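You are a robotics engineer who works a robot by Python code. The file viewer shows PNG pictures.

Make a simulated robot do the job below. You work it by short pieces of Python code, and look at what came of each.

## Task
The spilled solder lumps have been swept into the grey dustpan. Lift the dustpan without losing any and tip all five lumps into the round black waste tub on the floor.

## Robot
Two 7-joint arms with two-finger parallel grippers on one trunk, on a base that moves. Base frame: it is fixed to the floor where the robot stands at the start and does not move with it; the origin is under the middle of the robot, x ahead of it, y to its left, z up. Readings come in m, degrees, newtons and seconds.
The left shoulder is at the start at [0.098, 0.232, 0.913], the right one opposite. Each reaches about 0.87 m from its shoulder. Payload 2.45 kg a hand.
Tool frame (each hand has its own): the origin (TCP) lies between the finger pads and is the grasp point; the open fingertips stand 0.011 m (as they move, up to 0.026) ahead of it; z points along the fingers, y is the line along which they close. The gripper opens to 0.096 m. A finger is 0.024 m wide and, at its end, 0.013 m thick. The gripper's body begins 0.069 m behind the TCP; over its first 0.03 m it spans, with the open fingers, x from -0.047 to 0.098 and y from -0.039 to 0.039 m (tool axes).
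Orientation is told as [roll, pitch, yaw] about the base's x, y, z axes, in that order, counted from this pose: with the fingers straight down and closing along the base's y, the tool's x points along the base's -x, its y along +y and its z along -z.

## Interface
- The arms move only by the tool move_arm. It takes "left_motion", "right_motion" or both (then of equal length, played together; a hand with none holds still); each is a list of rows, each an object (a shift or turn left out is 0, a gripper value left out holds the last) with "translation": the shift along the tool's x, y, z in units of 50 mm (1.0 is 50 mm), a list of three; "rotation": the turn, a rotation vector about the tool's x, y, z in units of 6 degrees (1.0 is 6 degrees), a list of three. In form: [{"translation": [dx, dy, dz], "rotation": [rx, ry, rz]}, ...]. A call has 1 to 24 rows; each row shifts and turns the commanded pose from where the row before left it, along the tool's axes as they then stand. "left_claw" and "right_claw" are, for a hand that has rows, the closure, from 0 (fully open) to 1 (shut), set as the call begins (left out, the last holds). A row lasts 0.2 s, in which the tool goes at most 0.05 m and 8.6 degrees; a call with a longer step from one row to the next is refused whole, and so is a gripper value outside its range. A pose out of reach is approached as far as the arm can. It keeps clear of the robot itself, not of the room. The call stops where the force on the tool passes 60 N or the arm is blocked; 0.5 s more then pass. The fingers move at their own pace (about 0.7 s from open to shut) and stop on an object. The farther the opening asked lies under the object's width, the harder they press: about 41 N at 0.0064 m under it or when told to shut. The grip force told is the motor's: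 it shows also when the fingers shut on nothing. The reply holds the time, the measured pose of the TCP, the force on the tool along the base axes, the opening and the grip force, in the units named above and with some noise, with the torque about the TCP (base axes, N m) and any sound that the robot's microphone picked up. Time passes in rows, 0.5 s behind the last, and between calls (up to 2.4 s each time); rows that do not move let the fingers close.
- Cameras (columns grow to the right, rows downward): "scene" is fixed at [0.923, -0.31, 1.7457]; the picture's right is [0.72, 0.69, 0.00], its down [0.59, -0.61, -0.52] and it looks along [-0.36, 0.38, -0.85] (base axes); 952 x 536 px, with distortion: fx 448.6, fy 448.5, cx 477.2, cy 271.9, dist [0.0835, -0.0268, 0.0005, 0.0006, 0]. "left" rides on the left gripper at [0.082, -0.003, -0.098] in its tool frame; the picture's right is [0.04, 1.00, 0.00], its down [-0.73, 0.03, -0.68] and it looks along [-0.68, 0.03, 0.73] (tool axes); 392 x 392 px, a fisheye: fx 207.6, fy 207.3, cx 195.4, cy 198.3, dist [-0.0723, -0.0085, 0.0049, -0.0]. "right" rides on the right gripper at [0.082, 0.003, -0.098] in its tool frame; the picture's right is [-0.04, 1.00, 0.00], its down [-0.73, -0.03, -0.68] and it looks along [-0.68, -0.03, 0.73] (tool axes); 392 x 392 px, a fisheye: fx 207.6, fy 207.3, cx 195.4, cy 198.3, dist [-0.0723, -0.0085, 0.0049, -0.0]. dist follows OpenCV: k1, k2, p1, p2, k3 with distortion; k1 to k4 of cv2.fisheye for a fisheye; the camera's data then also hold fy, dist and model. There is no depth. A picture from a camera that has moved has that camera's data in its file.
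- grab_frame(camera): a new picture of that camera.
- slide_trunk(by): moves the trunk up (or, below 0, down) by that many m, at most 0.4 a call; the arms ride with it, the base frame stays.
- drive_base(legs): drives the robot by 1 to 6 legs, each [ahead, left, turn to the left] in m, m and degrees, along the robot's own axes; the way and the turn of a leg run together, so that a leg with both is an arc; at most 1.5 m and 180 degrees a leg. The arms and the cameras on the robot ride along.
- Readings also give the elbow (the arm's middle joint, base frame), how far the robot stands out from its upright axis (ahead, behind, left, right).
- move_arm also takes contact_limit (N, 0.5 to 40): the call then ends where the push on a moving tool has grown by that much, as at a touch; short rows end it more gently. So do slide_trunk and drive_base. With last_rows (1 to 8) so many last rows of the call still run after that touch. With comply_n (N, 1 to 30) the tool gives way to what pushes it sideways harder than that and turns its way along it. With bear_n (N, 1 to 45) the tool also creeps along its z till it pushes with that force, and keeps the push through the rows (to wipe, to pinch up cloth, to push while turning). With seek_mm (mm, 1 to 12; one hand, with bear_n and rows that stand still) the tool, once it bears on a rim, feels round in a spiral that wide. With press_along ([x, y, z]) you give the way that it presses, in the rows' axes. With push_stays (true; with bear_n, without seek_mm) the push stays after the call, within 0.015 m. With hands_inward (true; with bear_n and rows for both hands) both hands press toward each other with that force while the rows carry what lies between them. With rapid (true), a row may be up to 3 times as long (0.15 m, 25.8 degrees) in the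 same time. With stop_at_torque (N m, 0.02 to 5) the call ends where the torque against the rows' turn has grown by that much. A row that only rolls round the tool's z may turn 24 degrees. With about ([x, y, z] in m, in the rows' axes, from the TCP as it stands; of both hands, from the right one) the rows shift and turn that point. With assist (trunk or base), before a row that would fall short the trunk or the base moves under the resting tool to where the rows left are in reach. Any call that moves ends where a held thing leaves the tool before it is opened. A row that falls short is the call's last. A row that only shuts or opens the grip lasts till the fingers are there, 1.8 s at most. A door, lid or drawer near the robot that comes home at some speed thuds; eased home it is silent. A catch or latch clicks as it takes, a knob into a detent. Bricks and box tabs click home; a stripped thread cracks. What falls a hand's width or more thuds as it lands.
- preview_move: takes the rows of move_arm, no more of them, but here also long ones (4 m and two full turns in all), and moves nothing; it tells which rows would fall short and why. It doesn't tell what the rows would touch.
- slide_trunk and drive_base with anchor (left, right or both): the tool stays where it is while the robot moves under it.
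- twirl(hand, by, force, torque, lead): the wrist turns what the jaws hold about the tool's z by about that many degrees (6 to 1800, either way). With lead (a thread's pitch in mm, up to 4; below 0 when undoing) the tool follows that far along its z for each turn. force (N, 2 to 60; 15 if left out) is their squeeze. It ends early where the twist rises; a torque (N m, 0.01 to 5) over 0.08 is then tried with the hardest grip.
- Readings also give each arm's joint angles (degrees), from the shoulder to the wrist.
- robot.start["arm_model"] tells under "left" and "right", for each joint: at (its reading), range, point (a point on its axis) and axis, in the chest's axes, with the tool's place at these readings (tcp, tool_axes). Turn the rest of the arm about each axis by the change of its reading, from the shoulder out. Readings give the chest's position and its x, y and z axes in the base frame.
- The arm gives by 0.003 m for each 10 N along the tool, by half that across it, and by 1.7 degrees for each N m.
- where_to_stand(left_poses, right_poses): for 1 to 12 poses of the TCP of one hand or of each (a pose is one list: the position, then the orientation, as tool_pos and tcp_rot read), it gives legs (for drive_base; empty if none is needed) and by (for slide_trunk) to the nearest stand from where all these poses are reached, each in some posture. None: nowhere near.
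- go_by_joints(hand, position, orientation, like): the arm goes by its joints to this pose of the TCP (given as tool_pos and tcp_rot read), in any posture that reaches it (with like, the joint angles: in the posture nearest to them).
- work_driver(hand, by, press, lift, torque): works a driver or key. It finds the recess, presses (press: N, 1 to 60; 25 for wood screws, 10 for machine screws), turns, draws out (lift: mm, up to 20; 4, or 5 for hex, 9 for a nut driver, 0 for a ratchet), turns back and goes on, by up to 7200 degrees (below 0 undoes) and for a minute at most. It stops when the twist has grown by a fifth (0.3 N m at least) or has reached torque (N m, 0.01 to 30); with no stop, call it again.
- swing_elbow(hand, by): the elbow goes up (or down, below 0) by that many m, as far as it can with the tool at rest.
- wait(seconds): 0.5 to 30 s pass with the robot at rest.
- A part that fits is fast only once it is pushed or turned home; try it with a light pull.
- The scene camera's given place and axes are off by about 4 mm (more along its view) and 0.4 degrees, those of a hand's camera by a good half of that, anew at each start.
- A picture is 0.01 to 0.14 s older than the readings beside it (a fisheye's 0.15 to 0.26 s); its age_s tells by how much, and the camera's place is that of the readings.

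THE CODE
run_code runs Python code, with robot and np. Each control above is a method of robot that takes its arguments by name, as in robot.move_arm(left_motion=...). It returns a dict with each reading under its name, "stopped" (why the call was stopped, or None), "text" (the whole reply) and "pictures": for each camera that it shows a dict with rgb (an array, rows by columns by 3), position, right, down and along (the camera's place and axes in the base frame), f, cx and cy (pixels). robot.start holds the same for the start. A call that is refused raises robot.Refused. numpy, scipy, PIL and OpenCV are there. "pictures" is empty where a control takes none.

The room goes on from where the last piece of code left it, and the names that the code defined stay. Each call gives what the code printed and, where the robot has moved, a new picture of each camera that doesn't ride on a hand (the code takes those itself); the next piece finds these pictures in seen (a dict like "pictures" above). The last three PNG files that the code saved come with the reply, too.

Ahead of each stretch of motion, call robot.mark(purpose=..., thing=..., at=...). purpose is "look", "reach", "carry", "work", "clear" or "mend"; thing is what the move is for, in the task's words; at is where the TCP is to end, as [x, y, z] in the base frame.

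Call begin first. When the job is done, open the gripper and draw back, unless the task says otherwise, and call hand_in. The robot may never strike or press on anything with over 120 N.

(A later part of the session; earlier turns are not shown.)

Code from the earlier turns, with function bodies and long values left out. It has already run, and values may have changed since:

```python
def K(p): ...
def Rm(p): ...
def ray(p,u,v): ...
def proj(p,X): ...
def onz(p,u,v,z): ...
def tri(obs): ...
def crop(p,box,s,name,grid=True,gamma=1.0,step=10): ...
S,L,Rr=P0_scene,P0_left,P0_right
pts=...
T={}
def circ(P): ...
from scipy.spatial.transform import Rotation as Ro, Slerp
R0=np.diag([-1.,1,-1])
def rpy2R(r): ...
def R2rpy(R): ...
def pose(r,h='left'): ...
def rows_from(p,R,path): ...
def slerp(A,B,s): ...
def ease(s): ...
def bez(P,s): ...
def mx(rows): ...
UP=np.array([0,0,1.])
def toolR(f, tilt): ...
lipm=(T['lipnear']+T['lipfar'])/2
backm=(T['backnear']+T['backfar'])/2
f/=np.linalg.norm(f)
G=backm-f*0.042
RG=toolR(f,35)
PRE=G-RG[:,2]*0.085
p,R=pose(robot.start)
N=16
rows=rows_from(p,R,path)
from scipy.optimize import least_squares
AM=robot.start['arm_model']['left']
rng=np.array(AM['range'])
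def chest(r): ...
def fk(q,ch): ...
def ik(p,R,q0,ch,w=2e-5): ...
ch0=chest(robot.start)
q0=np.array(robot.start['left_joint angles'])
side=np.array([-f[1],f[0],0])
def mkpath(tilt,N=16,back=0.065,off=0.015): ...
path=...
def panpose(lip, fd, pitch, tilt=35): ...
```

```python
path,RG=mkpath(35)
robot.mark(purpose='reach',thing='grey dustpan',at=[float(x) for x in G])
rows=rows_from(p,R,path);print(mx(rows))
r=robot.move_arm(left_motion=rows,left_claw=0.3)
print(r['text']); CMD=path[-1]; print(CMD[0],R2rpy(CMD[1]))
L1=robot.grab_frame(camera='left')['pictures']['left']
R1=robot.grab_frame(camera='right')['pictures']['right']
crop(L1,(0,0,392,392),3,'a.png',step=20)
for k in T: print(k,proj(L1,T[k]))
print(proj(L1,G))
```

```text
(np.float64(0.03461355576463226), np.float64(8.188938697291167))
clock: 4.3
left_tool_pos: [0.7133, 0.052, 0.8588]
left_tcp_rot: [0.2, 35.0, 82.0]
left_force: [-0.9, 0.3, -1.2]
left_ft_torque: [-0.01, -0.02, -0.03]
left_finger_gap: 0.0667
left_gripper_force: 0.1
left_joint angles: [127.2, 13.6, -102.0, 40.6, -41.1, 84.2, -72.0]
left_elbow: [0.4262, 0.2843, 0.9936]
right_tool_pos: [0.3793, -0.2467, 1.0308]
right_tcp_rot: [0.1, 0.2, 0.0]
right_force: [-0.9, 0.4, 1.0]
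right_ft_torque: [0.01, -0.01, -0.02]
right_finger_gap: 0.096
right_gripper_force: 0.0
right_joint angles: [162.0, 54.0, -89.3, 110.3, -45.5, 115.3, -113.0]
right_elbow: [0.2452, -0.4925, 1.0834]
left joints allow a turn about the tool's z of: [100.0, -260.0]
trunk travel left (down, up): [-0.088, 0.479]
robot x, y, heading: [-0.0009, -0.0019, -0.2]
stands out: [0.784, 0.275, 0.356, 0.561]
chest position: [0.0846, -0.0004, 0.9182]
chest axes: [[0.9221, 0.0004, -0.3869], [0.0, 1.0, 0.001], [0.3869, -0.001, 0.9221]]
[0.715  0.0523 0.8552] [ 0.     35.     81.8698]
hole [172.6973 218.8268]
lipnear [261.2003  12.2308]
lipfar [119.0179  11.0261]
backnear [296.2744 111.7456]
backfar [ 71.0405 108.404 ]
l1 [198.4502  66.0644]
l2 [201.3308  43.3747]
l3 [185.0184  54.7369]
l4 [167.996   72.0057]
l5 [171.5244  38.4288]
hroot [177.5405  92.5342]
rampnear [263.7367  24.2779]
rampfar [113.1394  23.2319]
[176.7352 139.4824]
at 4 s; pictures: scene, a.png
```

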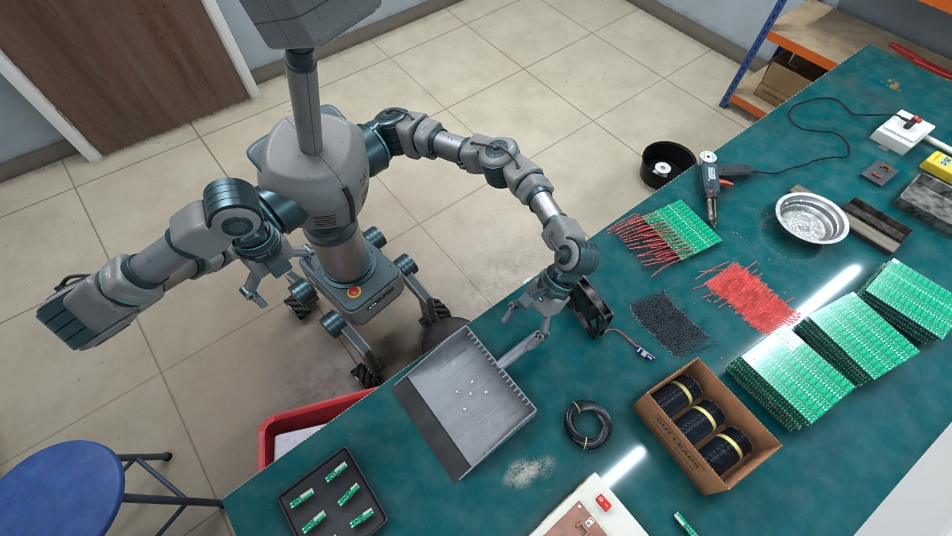

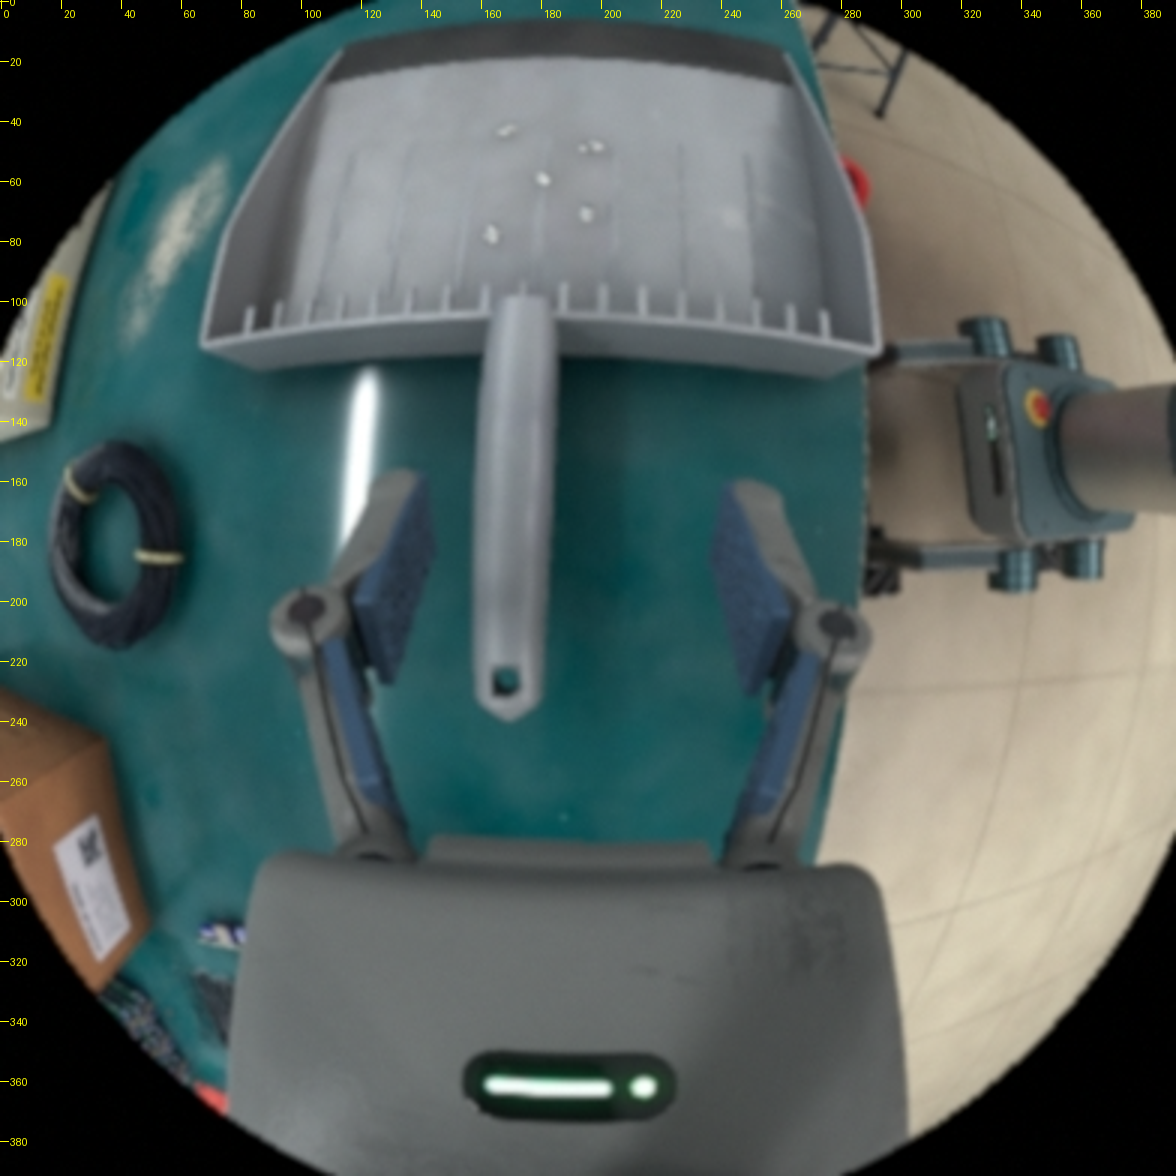

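```python
o2={'hole':(168,226),'backnear':(292.5,116),'backfar':(67,114.5),'l1':(195,70.5),'l3':(180.5,59),'l4':(163.3,77.5),'l5':(168,42.7),'hroot':(173.7,98.3),'rampnear':(261,28),'rampfar':(109,27.5)}
T2={}
for k,uv in o2.items():
    X,e=tri(pts[k]+[(L1,*uv)]*3);T2[k]=X;print(k,X,e,onz(L1,*uv,T[k][2]))
pm,Rmm=pose(r)
print('tip proj',proj(L1,pm+Rmm@np.array([.012,-.0333,.02])),proj(L1,pm+Rmm@np.array([.012,.0333,.02])),proj(L1,pm+Rmm@np.array([-.012,-.0333,.02])),proj(L1,pm+Rmm@np.array([-.012,.0333,.02])))
for u,v in [(158.5,145),(185,145),(157.3,200),(182.3,200),(169,239.5)]: print(onz(L1,u,v,.804))
crop(L1,(110,80,270,250),6,'a.png')
crop(seen['scene'],(470,250,610,390),7,'b.png')
```

```text
hole [0.738  0.0846 0.815 ] [0.0044, 0.0044, 0.0029, 0.0029, 0.0029] [0.7401 0.0873 0.8138]
backnear [ 0.6008 -0.0089  0.7942] [0.0037, 0.0037, 0.0018, 0.0018, 0.0018] [ 0.6055 -0.0058  0.8   ]
backfar [ 0.8423 -0.0429  0.7975] [0.0052, 0.0045, 0.003, 0.0033, 0.0033, 0.0033] [ 0.8435 -0.0399  0.7993]
l1 [ 0.6951 -0.086   0.7522] [0.0053, 0.0037, 0.0022, 0.0023, 0.0023, 0.0023] [ 0.6969 -0.0812  0.7571]
l3 [ 0.7108 -0.1068  0.7531] [0.0049, 0.0054, 0.0013, 0.0026, 0.0026, 0.0026] [ 0.7128 -0.1016  0.7581]
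l4 [ 0.7346 -0.0804  0.7508] [0.0064, 0.0032, 0.0021, 0.0021, 0.0021] [ 0.7358 -0.0762  0.7564]
l5 [ 0.7254 -0.1408  0.7536] [0.0052, 0.0044, 0.0015, 0.0025, 0.0025, 0.0025] [ 0.7267 -0.1343  0.7589]
hroot [ 0.7224 -0.0301  0.7998] [0.0032, 0.0045, 0.0022, 0.0022, 0.0022] [ 0.7236 -0.0267  0.804 ]
rampnear [ 0.5837 -0.1785  0.7532] [0.0069, 0.0047, 0.0031, 0.0027, 0.0027, 0.0027] [ 0.5897 -0.1682  0.7605]
rampfar [ 0.8163 -0.2127  0.7539] [0.0064, 0.0052, 0.0019, 0.0034, 0.0034, 0.0034] [ 0.8165 -0.2047  0.7588]
tip proj [146.771  151.8025] [245.8154 155.2663] [149.857  179.9343] [240.0484 182.768 ]
[0.7411 0.0164 0.804 ]
[0.7178 0.0194 0.804 ]
[0.7478 0.0651 0.804 ]
[0.7256 0.0676 0.804 ]
[0.7424 0.103  0.804 ]
at 4 s; pictures: a.png, b.png
```

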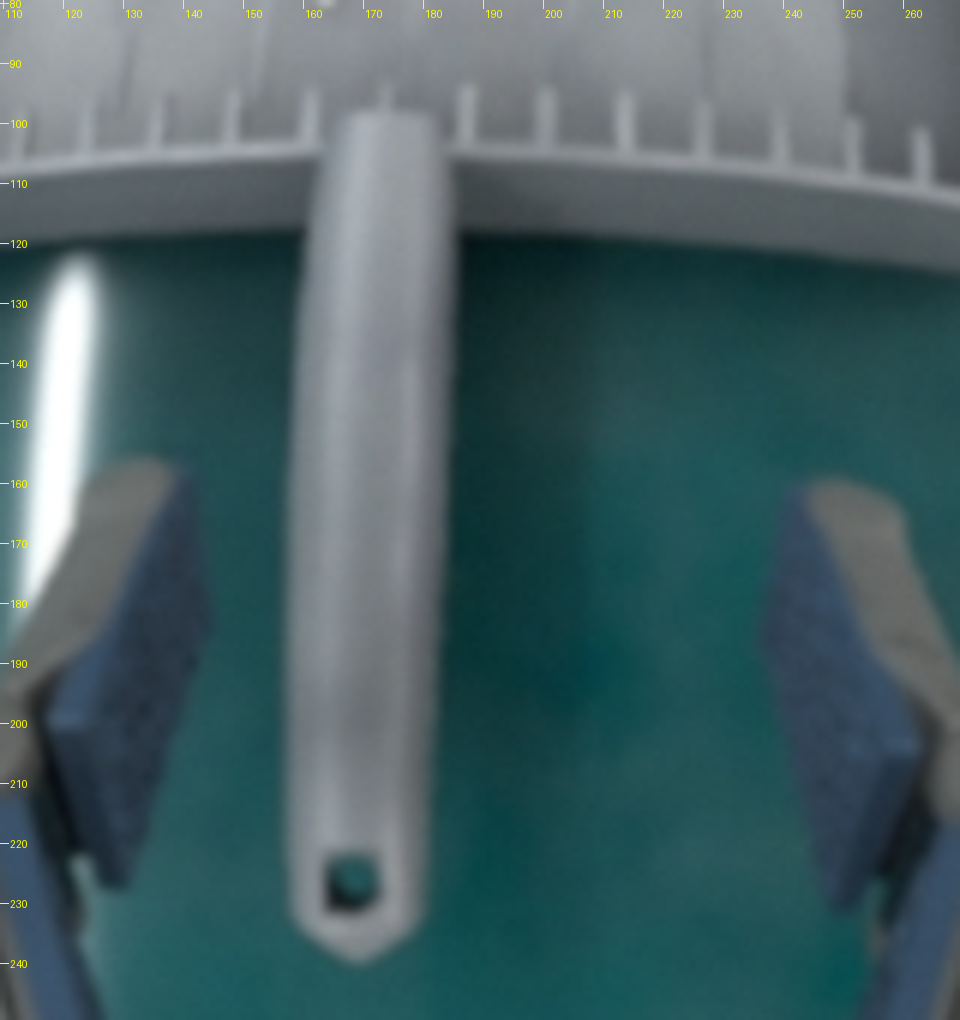

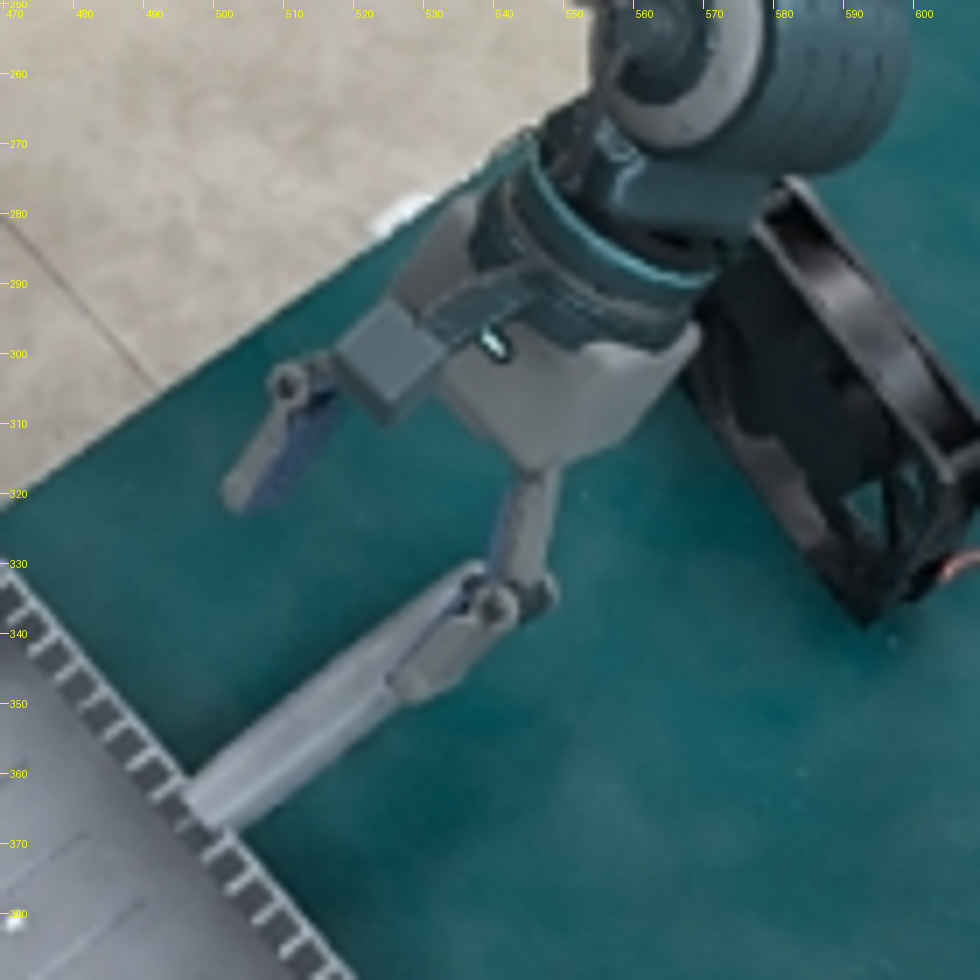

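```python
G=np.array([0.7255,0.0135,0.802])
pm,Rmm=pose(r)
N=6
path=[(bez([pm,G-RG[:,2]*0.035,G],ease(i/N)),RG) for i in range(1,N+1)]
r=robot.move_arm(left_motion=rows_from(pm,RG,path))
def show(r):
    print({k:r[k] for k in ['stopped','clock','left_tool_pos','left_tcp_rot','left_force','left_ft_torque','left_finger_gap','left_gripper_force','left_joint angles','robot x, y, heading']})
print(r['text'])
L2=robot.grab_frame(camera='left')['pictures']['left']
crop(L2,(0,0,392,392),3,'a.png',step=20)
```

```text
clock: 5.8
left_tool_pos: [0.7268, 0.0147, 0.8]
left_tcp_rot: [0.3, 35.0, 82.0]
left_force: [0.7, -0.4, 0.5]
left_ft_torque: [0.0, 0.0, -0.01]
left_finger_gap: 0.0667
left_gripper_force: 0.0
left_joint angles: [121.3, 6.7, -101.8, 32.9, -42.6, 81.3, -74.8]
left_elbow: [0.4395, 0.2456, 0.9581]
right_tool_pos: [0.3795, -0.2469, 1.0307]
right_tcp_rot: [0.1, 0.2, 0.0]
right_force: [-0.1, 0.1, 0.8]
right_ft_torque: [0.0, 0.01, 0.0]
right_finger_gap: 0.096
right_gripper_force: 0.1
right_joint angles: [162.0, 54.0, -89.3, 110.3, -45.5, 115.3, -112.9]
right_elbow: [0.2456, -0.4911, 1.0859]
left joints allow a turn about the tool's z of: [100.0, -260.0]
trunk travel left (down, up): [-0.088, 0.479]
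robot x, y, heading: [-0.0009, -0.0019, -0.2]
stands out: [0.796, 0.275, 0.314, 0.562]
chest position: [0.0849, -0.0008, 0.9182]
chest axes: [[0.922, 0.0006, -0.3872], [0.0, 1.0, 0.0016], [0.3872, -0.0014, 0.922]]
at 6 s; pictures: scene, a.png
```

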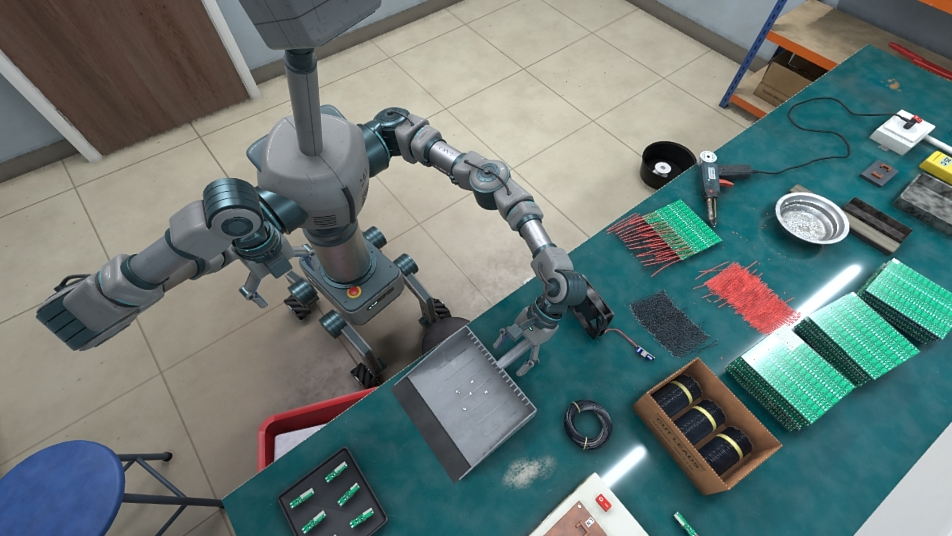

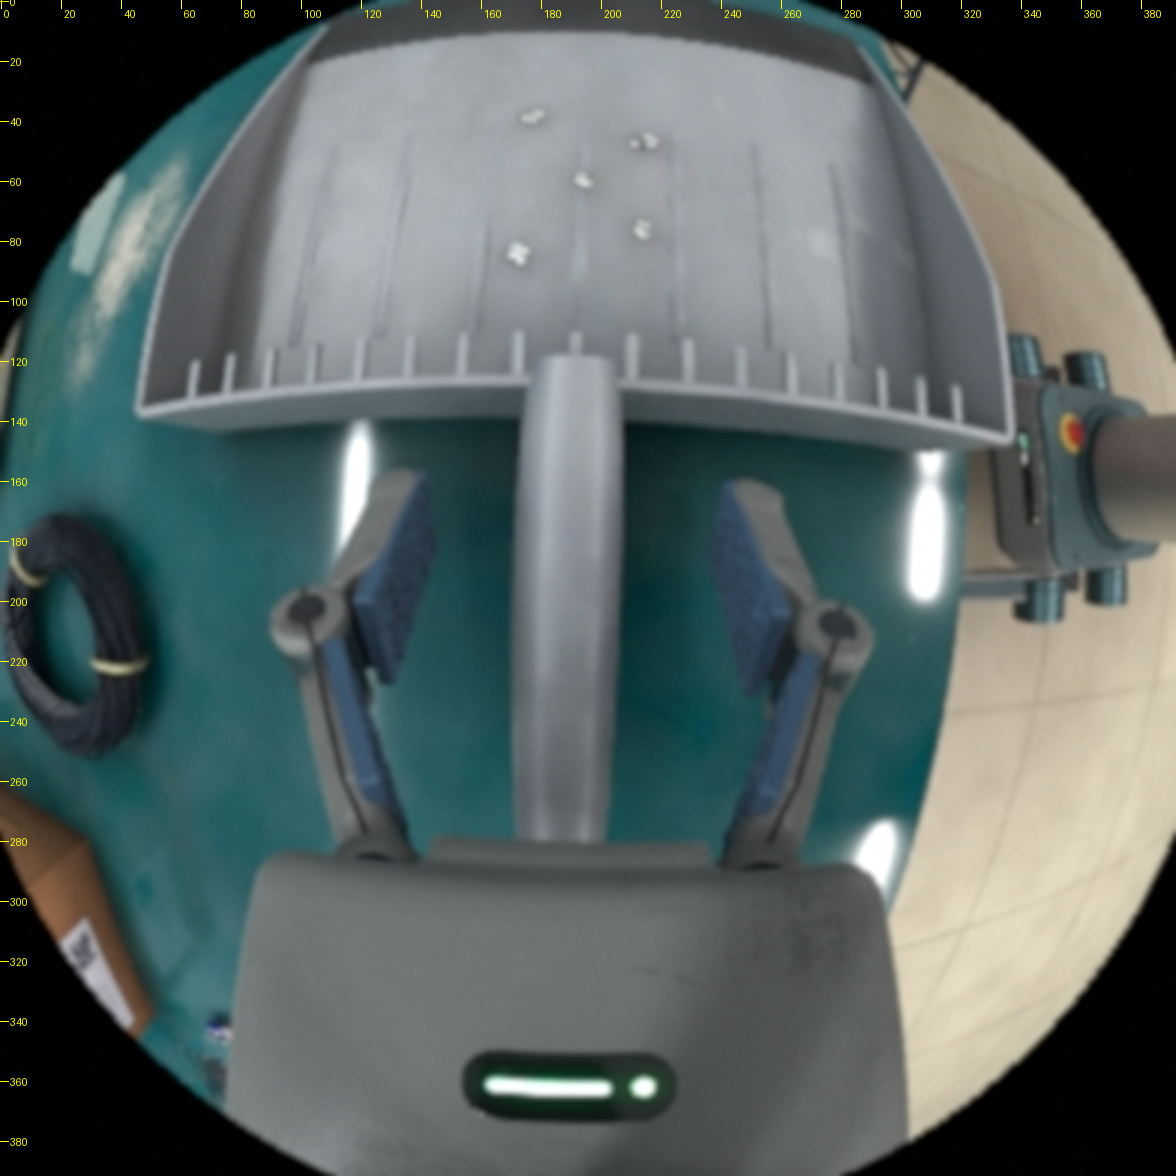

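```python
o3={'backnear':(337,146.5),'backfar':(45.5,137),'l1':(213.7,76),'l3':(194,59.5),'l4':(172.3,83.5),'l5':(176.7,38.3),'hroot':(191.3,118),'rampnear':(289,27.5),'rampfar':(102.5,21.5)}
T3={}
for k in o3:
    T3[k],e=tri([(L1,*o2[k]),(L2,*o3[k])]);print(k,T3[k],e)
Z={'translation':[0,0,0],'rotation':[0,0,0]}
r=robot.move_arm(left_motion=[Z]*3,left_claw=1.0)
show(r); GRASP=pose(r); rG=r
L3=robot.grab_frame(camera='left')['pictures']['left']
crop(L3,(0,0,392,392),3,'a.png',step=20)
```

```text
backnear [ 0.5971 -0.0091  0.7853] [0.0005, 0.0005]
backfar [ 0.8519 -0.0453  0.7871] [0.0001, 0.0001]
l1 [ 0.6957 -0.0903  0.7395] [0.0004, 0.0004]
l3 [ 0.7125 -0.1162  0.7347] [0.0001, 0.0001]
l4 [ 0.7372 -0.0843  0.7408] [0.0, 0.0]
l5 [ 0.7282 -0.1595  0.7264] [0.0001, 0.0001]
hroot [ 0.7244 -0.0329  0.7874] [0.0001, 0.0001]
rampnear [ 0.582  -0.1806  0.7468] [0.0002, 0.0002]
rampfar [ 0.8307 -0.2378  0.728 ] [0.0006, 0.0006]
{'stopped': None, 'clock': 7.2, 'left_tool_pos': [0.7273, 0.0146, 0.7997], 'left_tcp_rot': [0.0, 35.2, 81.8], 'left_force': [-0.3, 0.5, -0.1], 'left_ft_torque': [0.02, -0.16, 0.06], 'left_finger_gap': 0.022, 'left_gripper_force': 40.1, 'left_joint angles': [121.2, 6.8, -101.7, 33.2, -42.6, 81.0, -74.9], 'robot x, y, heading': [-0.0009, -0.0019, -0.2]}
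at 7 s; pictures: scene, a.png
```

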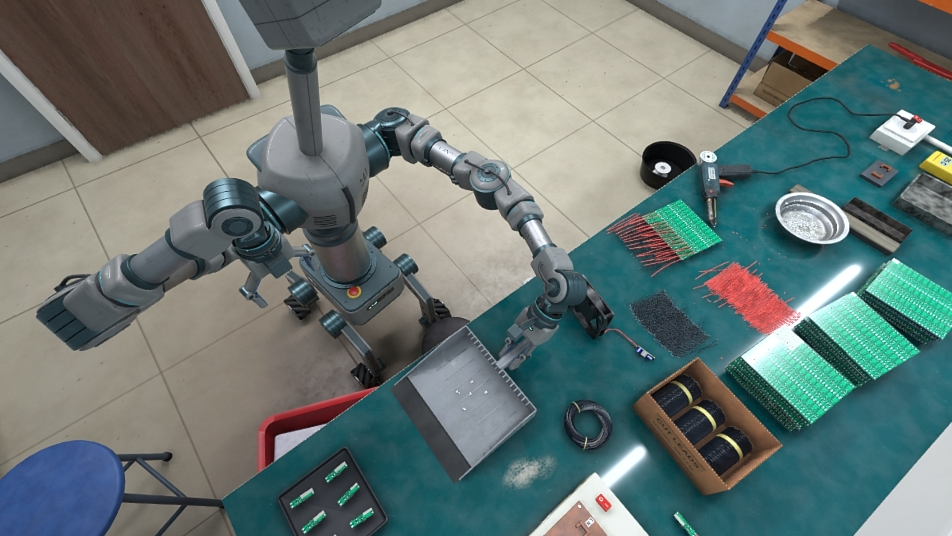

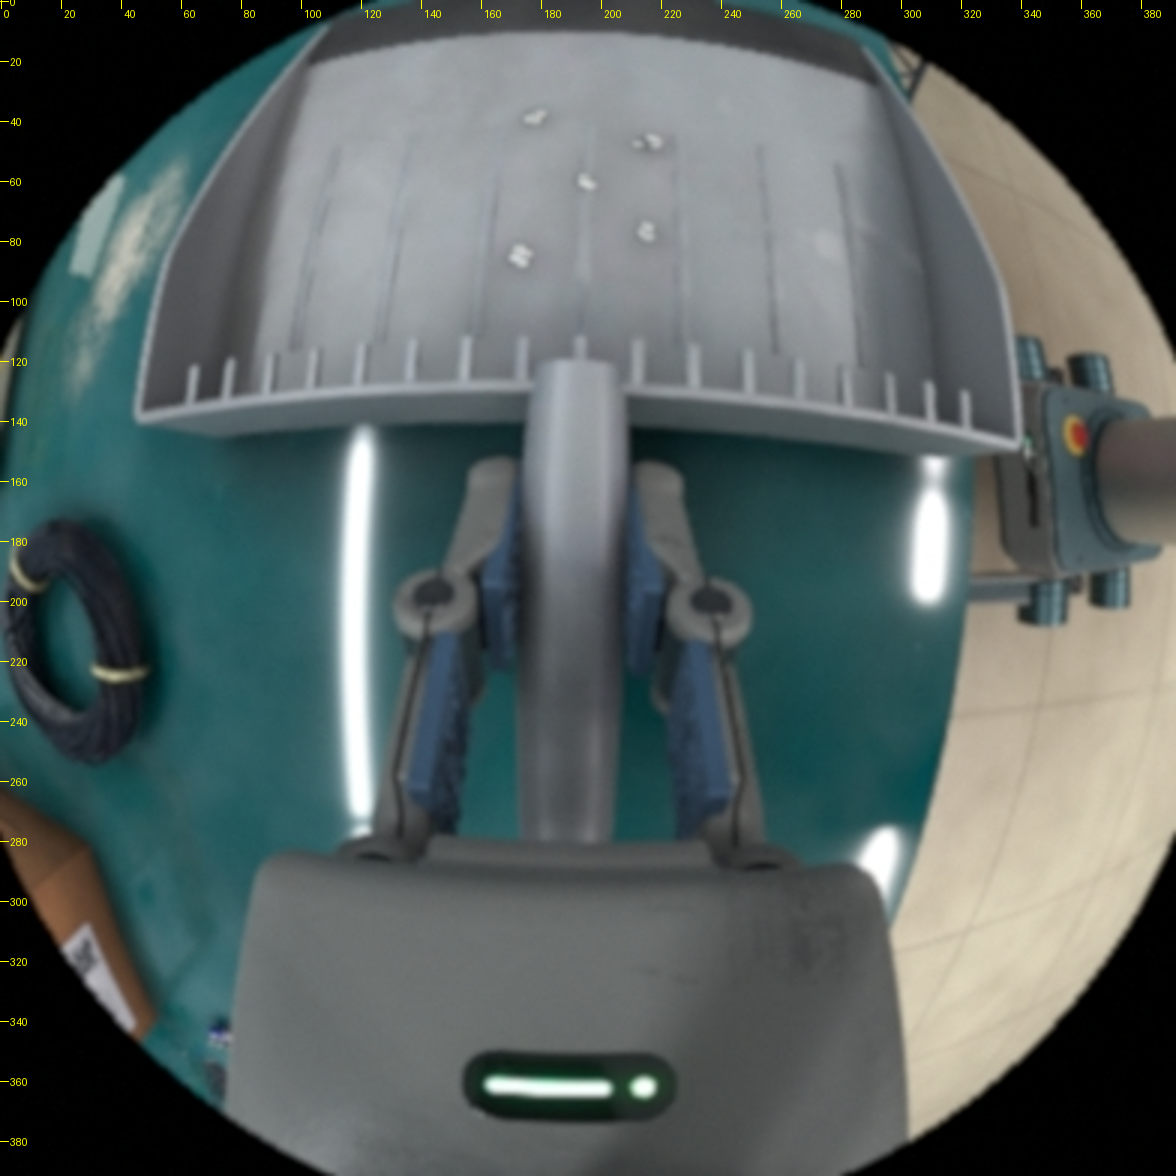

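```python
pm,Rmm=pose(r)
LIFT=pm+UP*0.055-side*0.025
robot.mark(purpose='carry',thing='grey dustpan',at=[float(x) for x in LIFT])
N=9
path=[(bez([pm,pm+UP*.04,LIFT],ease(i/N)),toolR(f,35+8*ease(i/N))) for i in range(1,N+1)]
rows=rows_from(pm,RG,path)
pv=robot.preview_move(left_motion=rows)['text'];print(pv)
if 'every row' in pv:
    r=robot.move_arm(left_motion=rows); show(r)
    L4=robot.grab_frame(camera='left')['pictures']['left']
    R4=robot.grab_frame(camera='right')['pictures']['right']
    crop(L4,(0,0,392,392),3,'a.png',step=20)
    crop(R4,(0,0,392,392),3,'b.png',step=20)
```

```text
every row is in reach
{'stopped': 'stopped in row 9 (left hand): the held thing left the tool; the commanded pose is now the measured one', 'clock': 9.4, 'left_tool_pos': [0.7004, 0.0176, 0.855], 'left_tcp_rot': [-0.3, 43.0, 81.9], 'left_force': [-0.4, -0.1, -0.5], 'left_ft_torque': [-0.01, -0.03, -0.01], 'left_finger_gap': 0.0, 'left_gripper_force': 29.0, 'left_joint angles': [125.5, 16.1, -100.2, 48.4, -36.4, 76.6, -70.2], 'robot x, y, heading': [-0.0009, -0.0019, -0.2]}
at 9 s; pictures: scene, a.png, b.png
```

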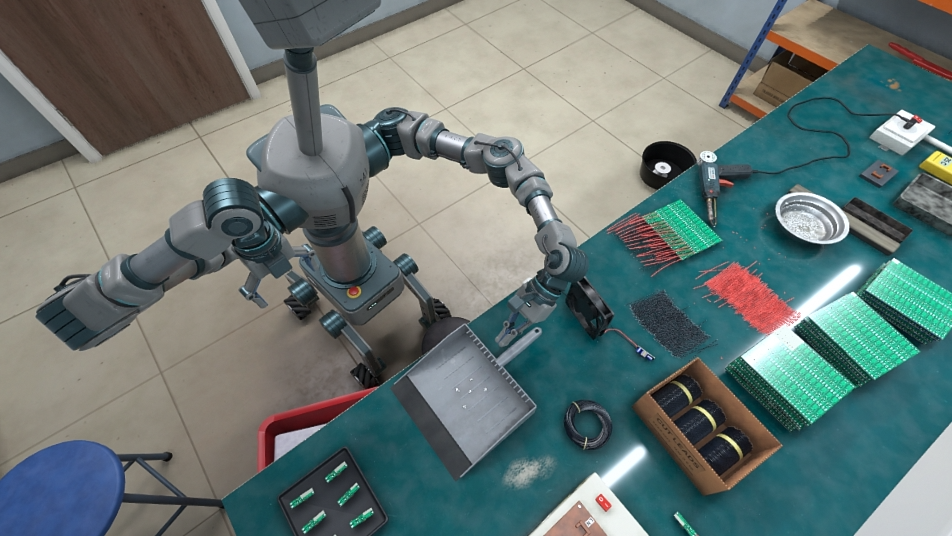

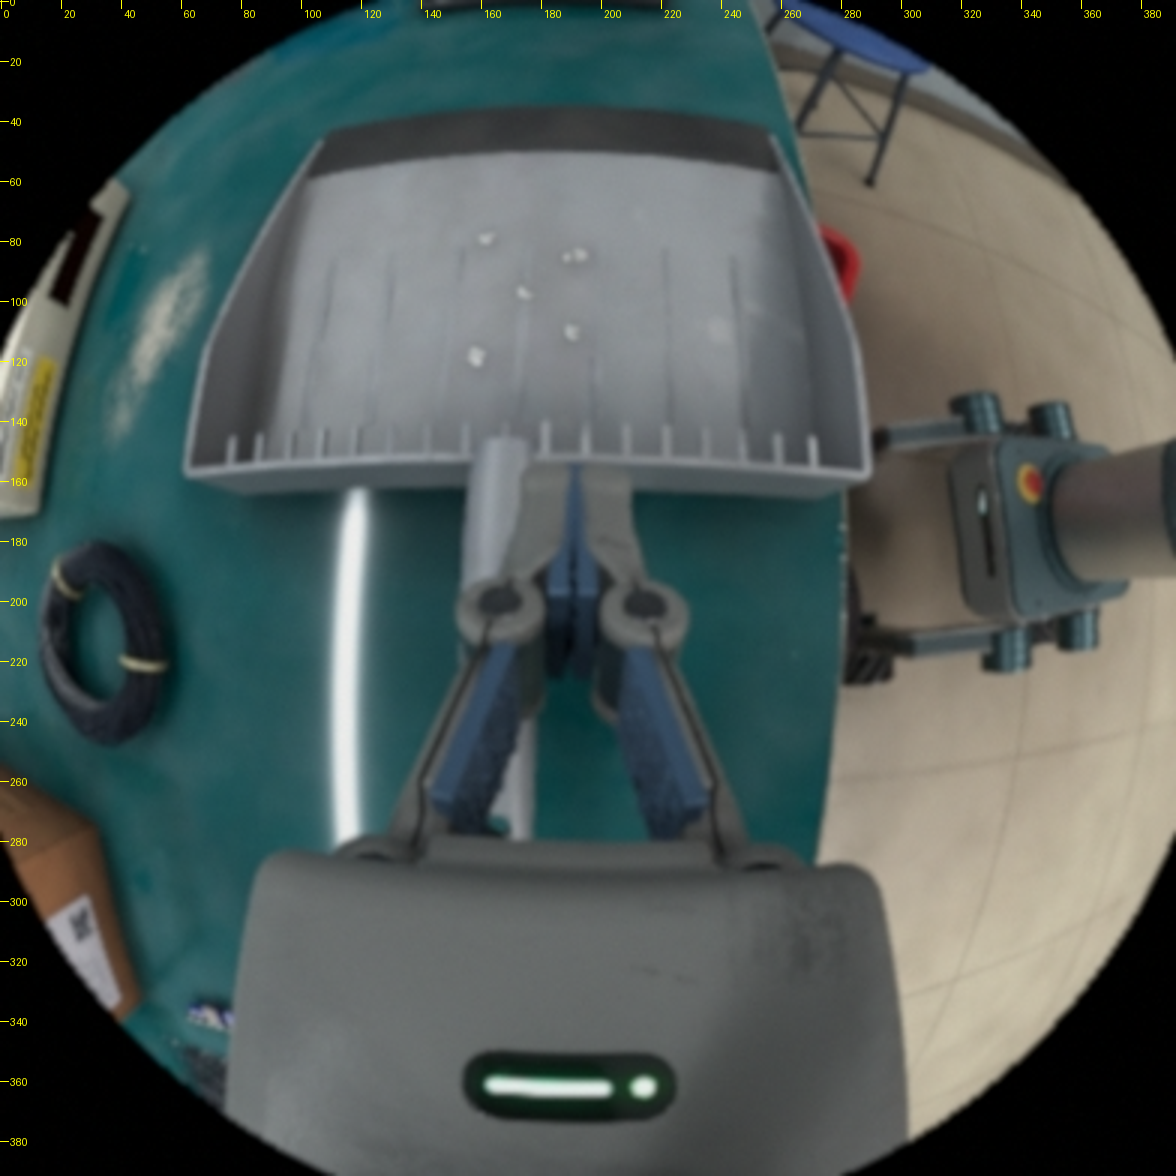

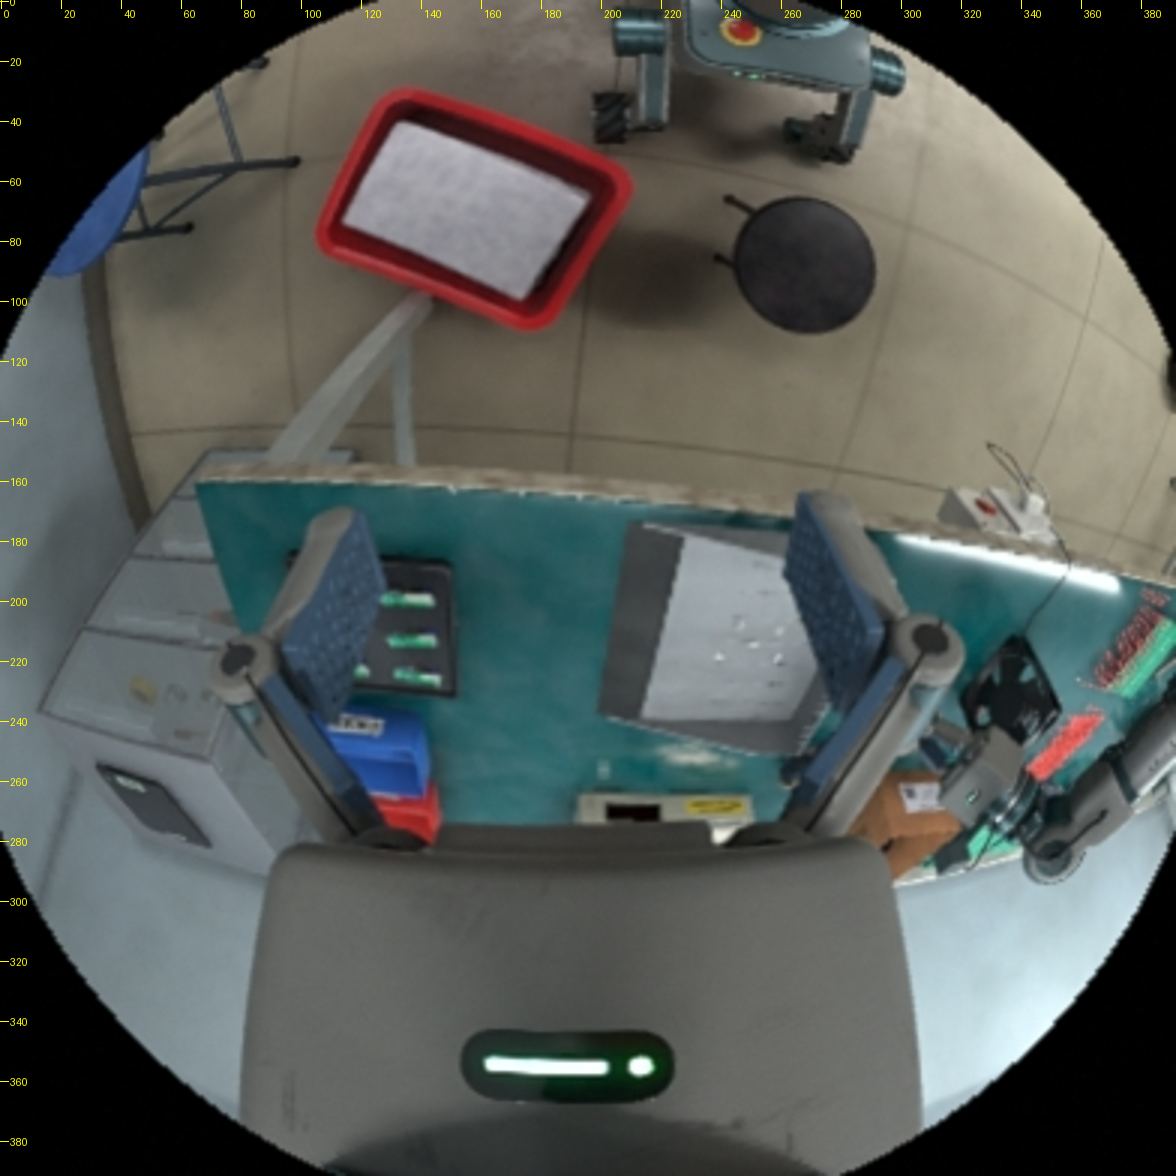

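```python
for n,P in [('L0',L),('L1',L1),('L2',L2),('L3',L3),('L4',L4)]: print(n,P['position'],P['along'])
S4=seen['scene']
crop(L3,(130,110,260,290),6,'a.png')
crop(L2,(110,100,270,290),6,'b.png')
crop(S4,(380,310,560,490),6,'c.png')
```

```text
L0 [0.4227 0.1305 1.1922] [ 0.6786  0.0264 -0.7341]
L1 [0.7158 0.042  0.9856] [-0.0105  0.1384 -0.9903]
L2 [0.7294 0.0034 0.928 ] [-0.0116  0.1388 -0.9903]
L3 [0.7285 0.0047 0.9276] [-0.0078  0.1347 -0.9909]
L4 [0.7058 0.0253 0.9826] [-0.0255 -0.0022 -0.9997]
at 9 s; pictures: a.png, b.png, c.png
```

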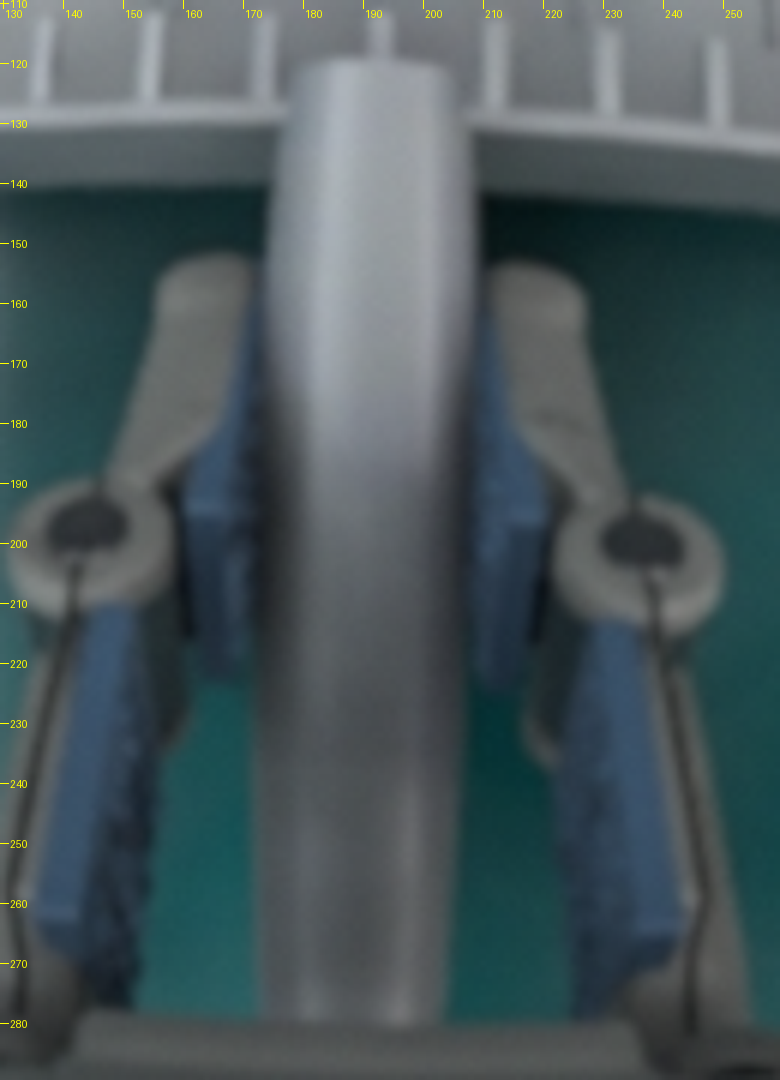

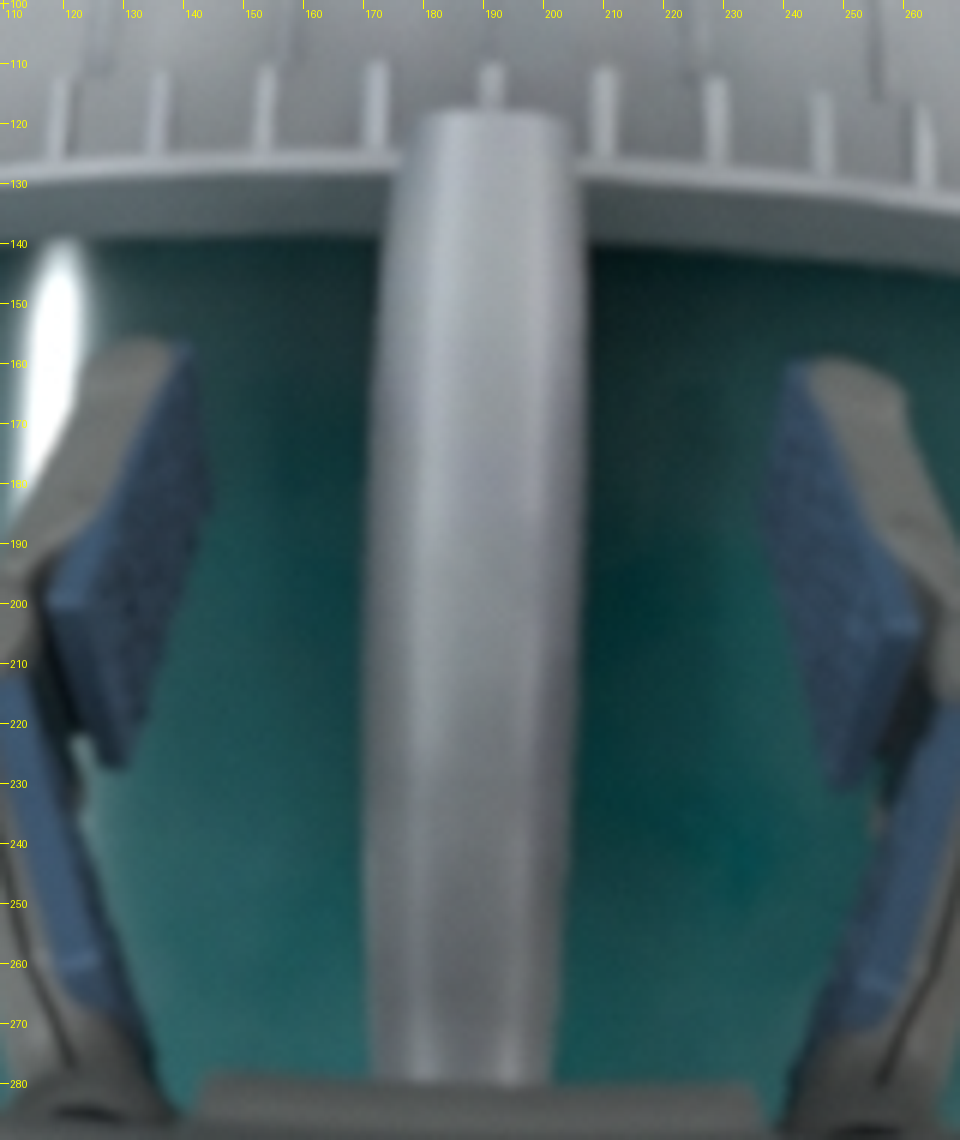

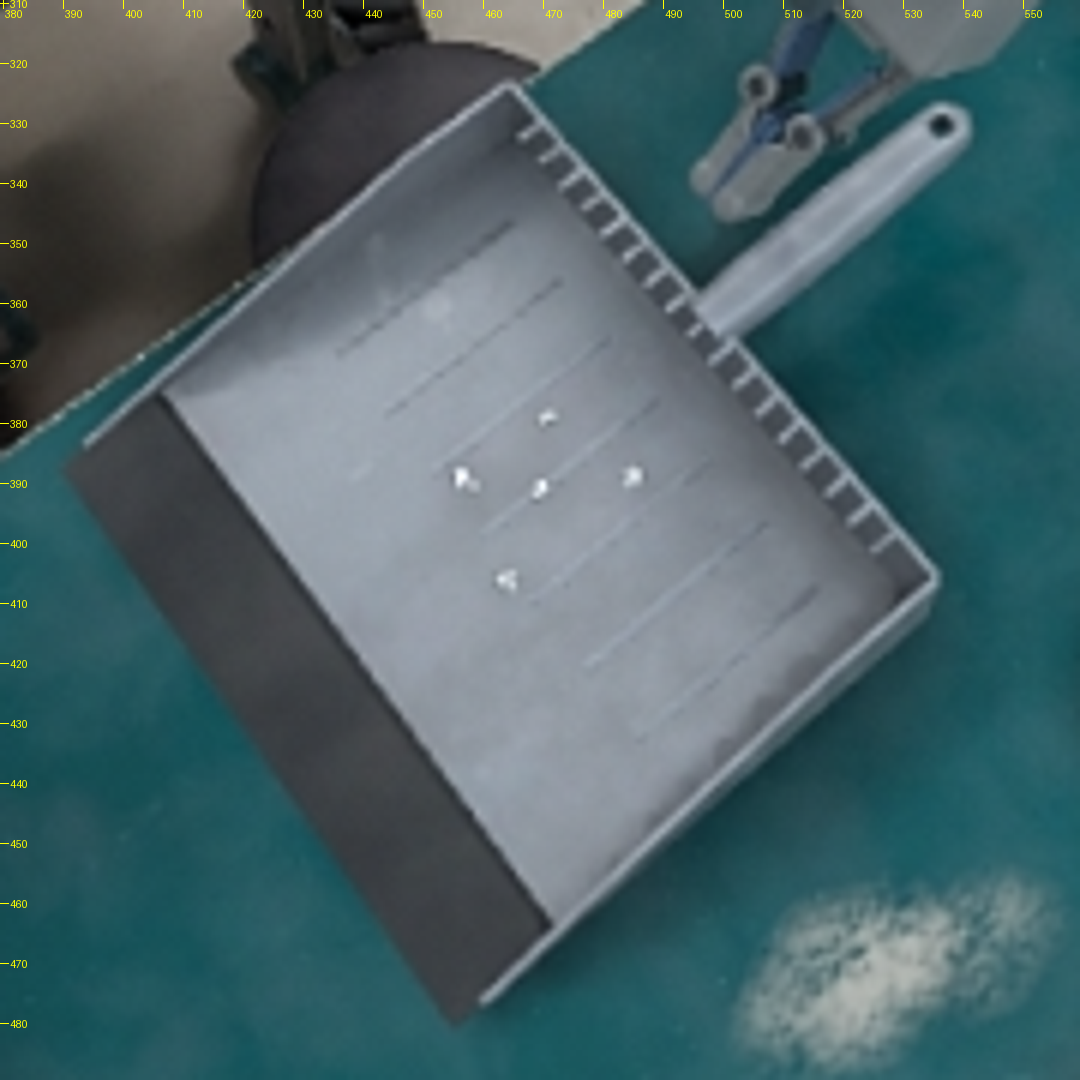

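```python
L5=robot.grab_frame(camera='left')['pictures']['left']; print(L5['position'],L5['along'])
crop(L5,(50,30,300,180),5,'a.png')
crop(L3,(35,5,350,160),4,'b.png')
crop(L1,(55,10,305,245),5,'c.png')
```

```text
[0.7058 0.0253 0.9826] [-0.0255 -0.0022 -0.9997]
at 9 s; pictures: a.png, b.png, c.png
```

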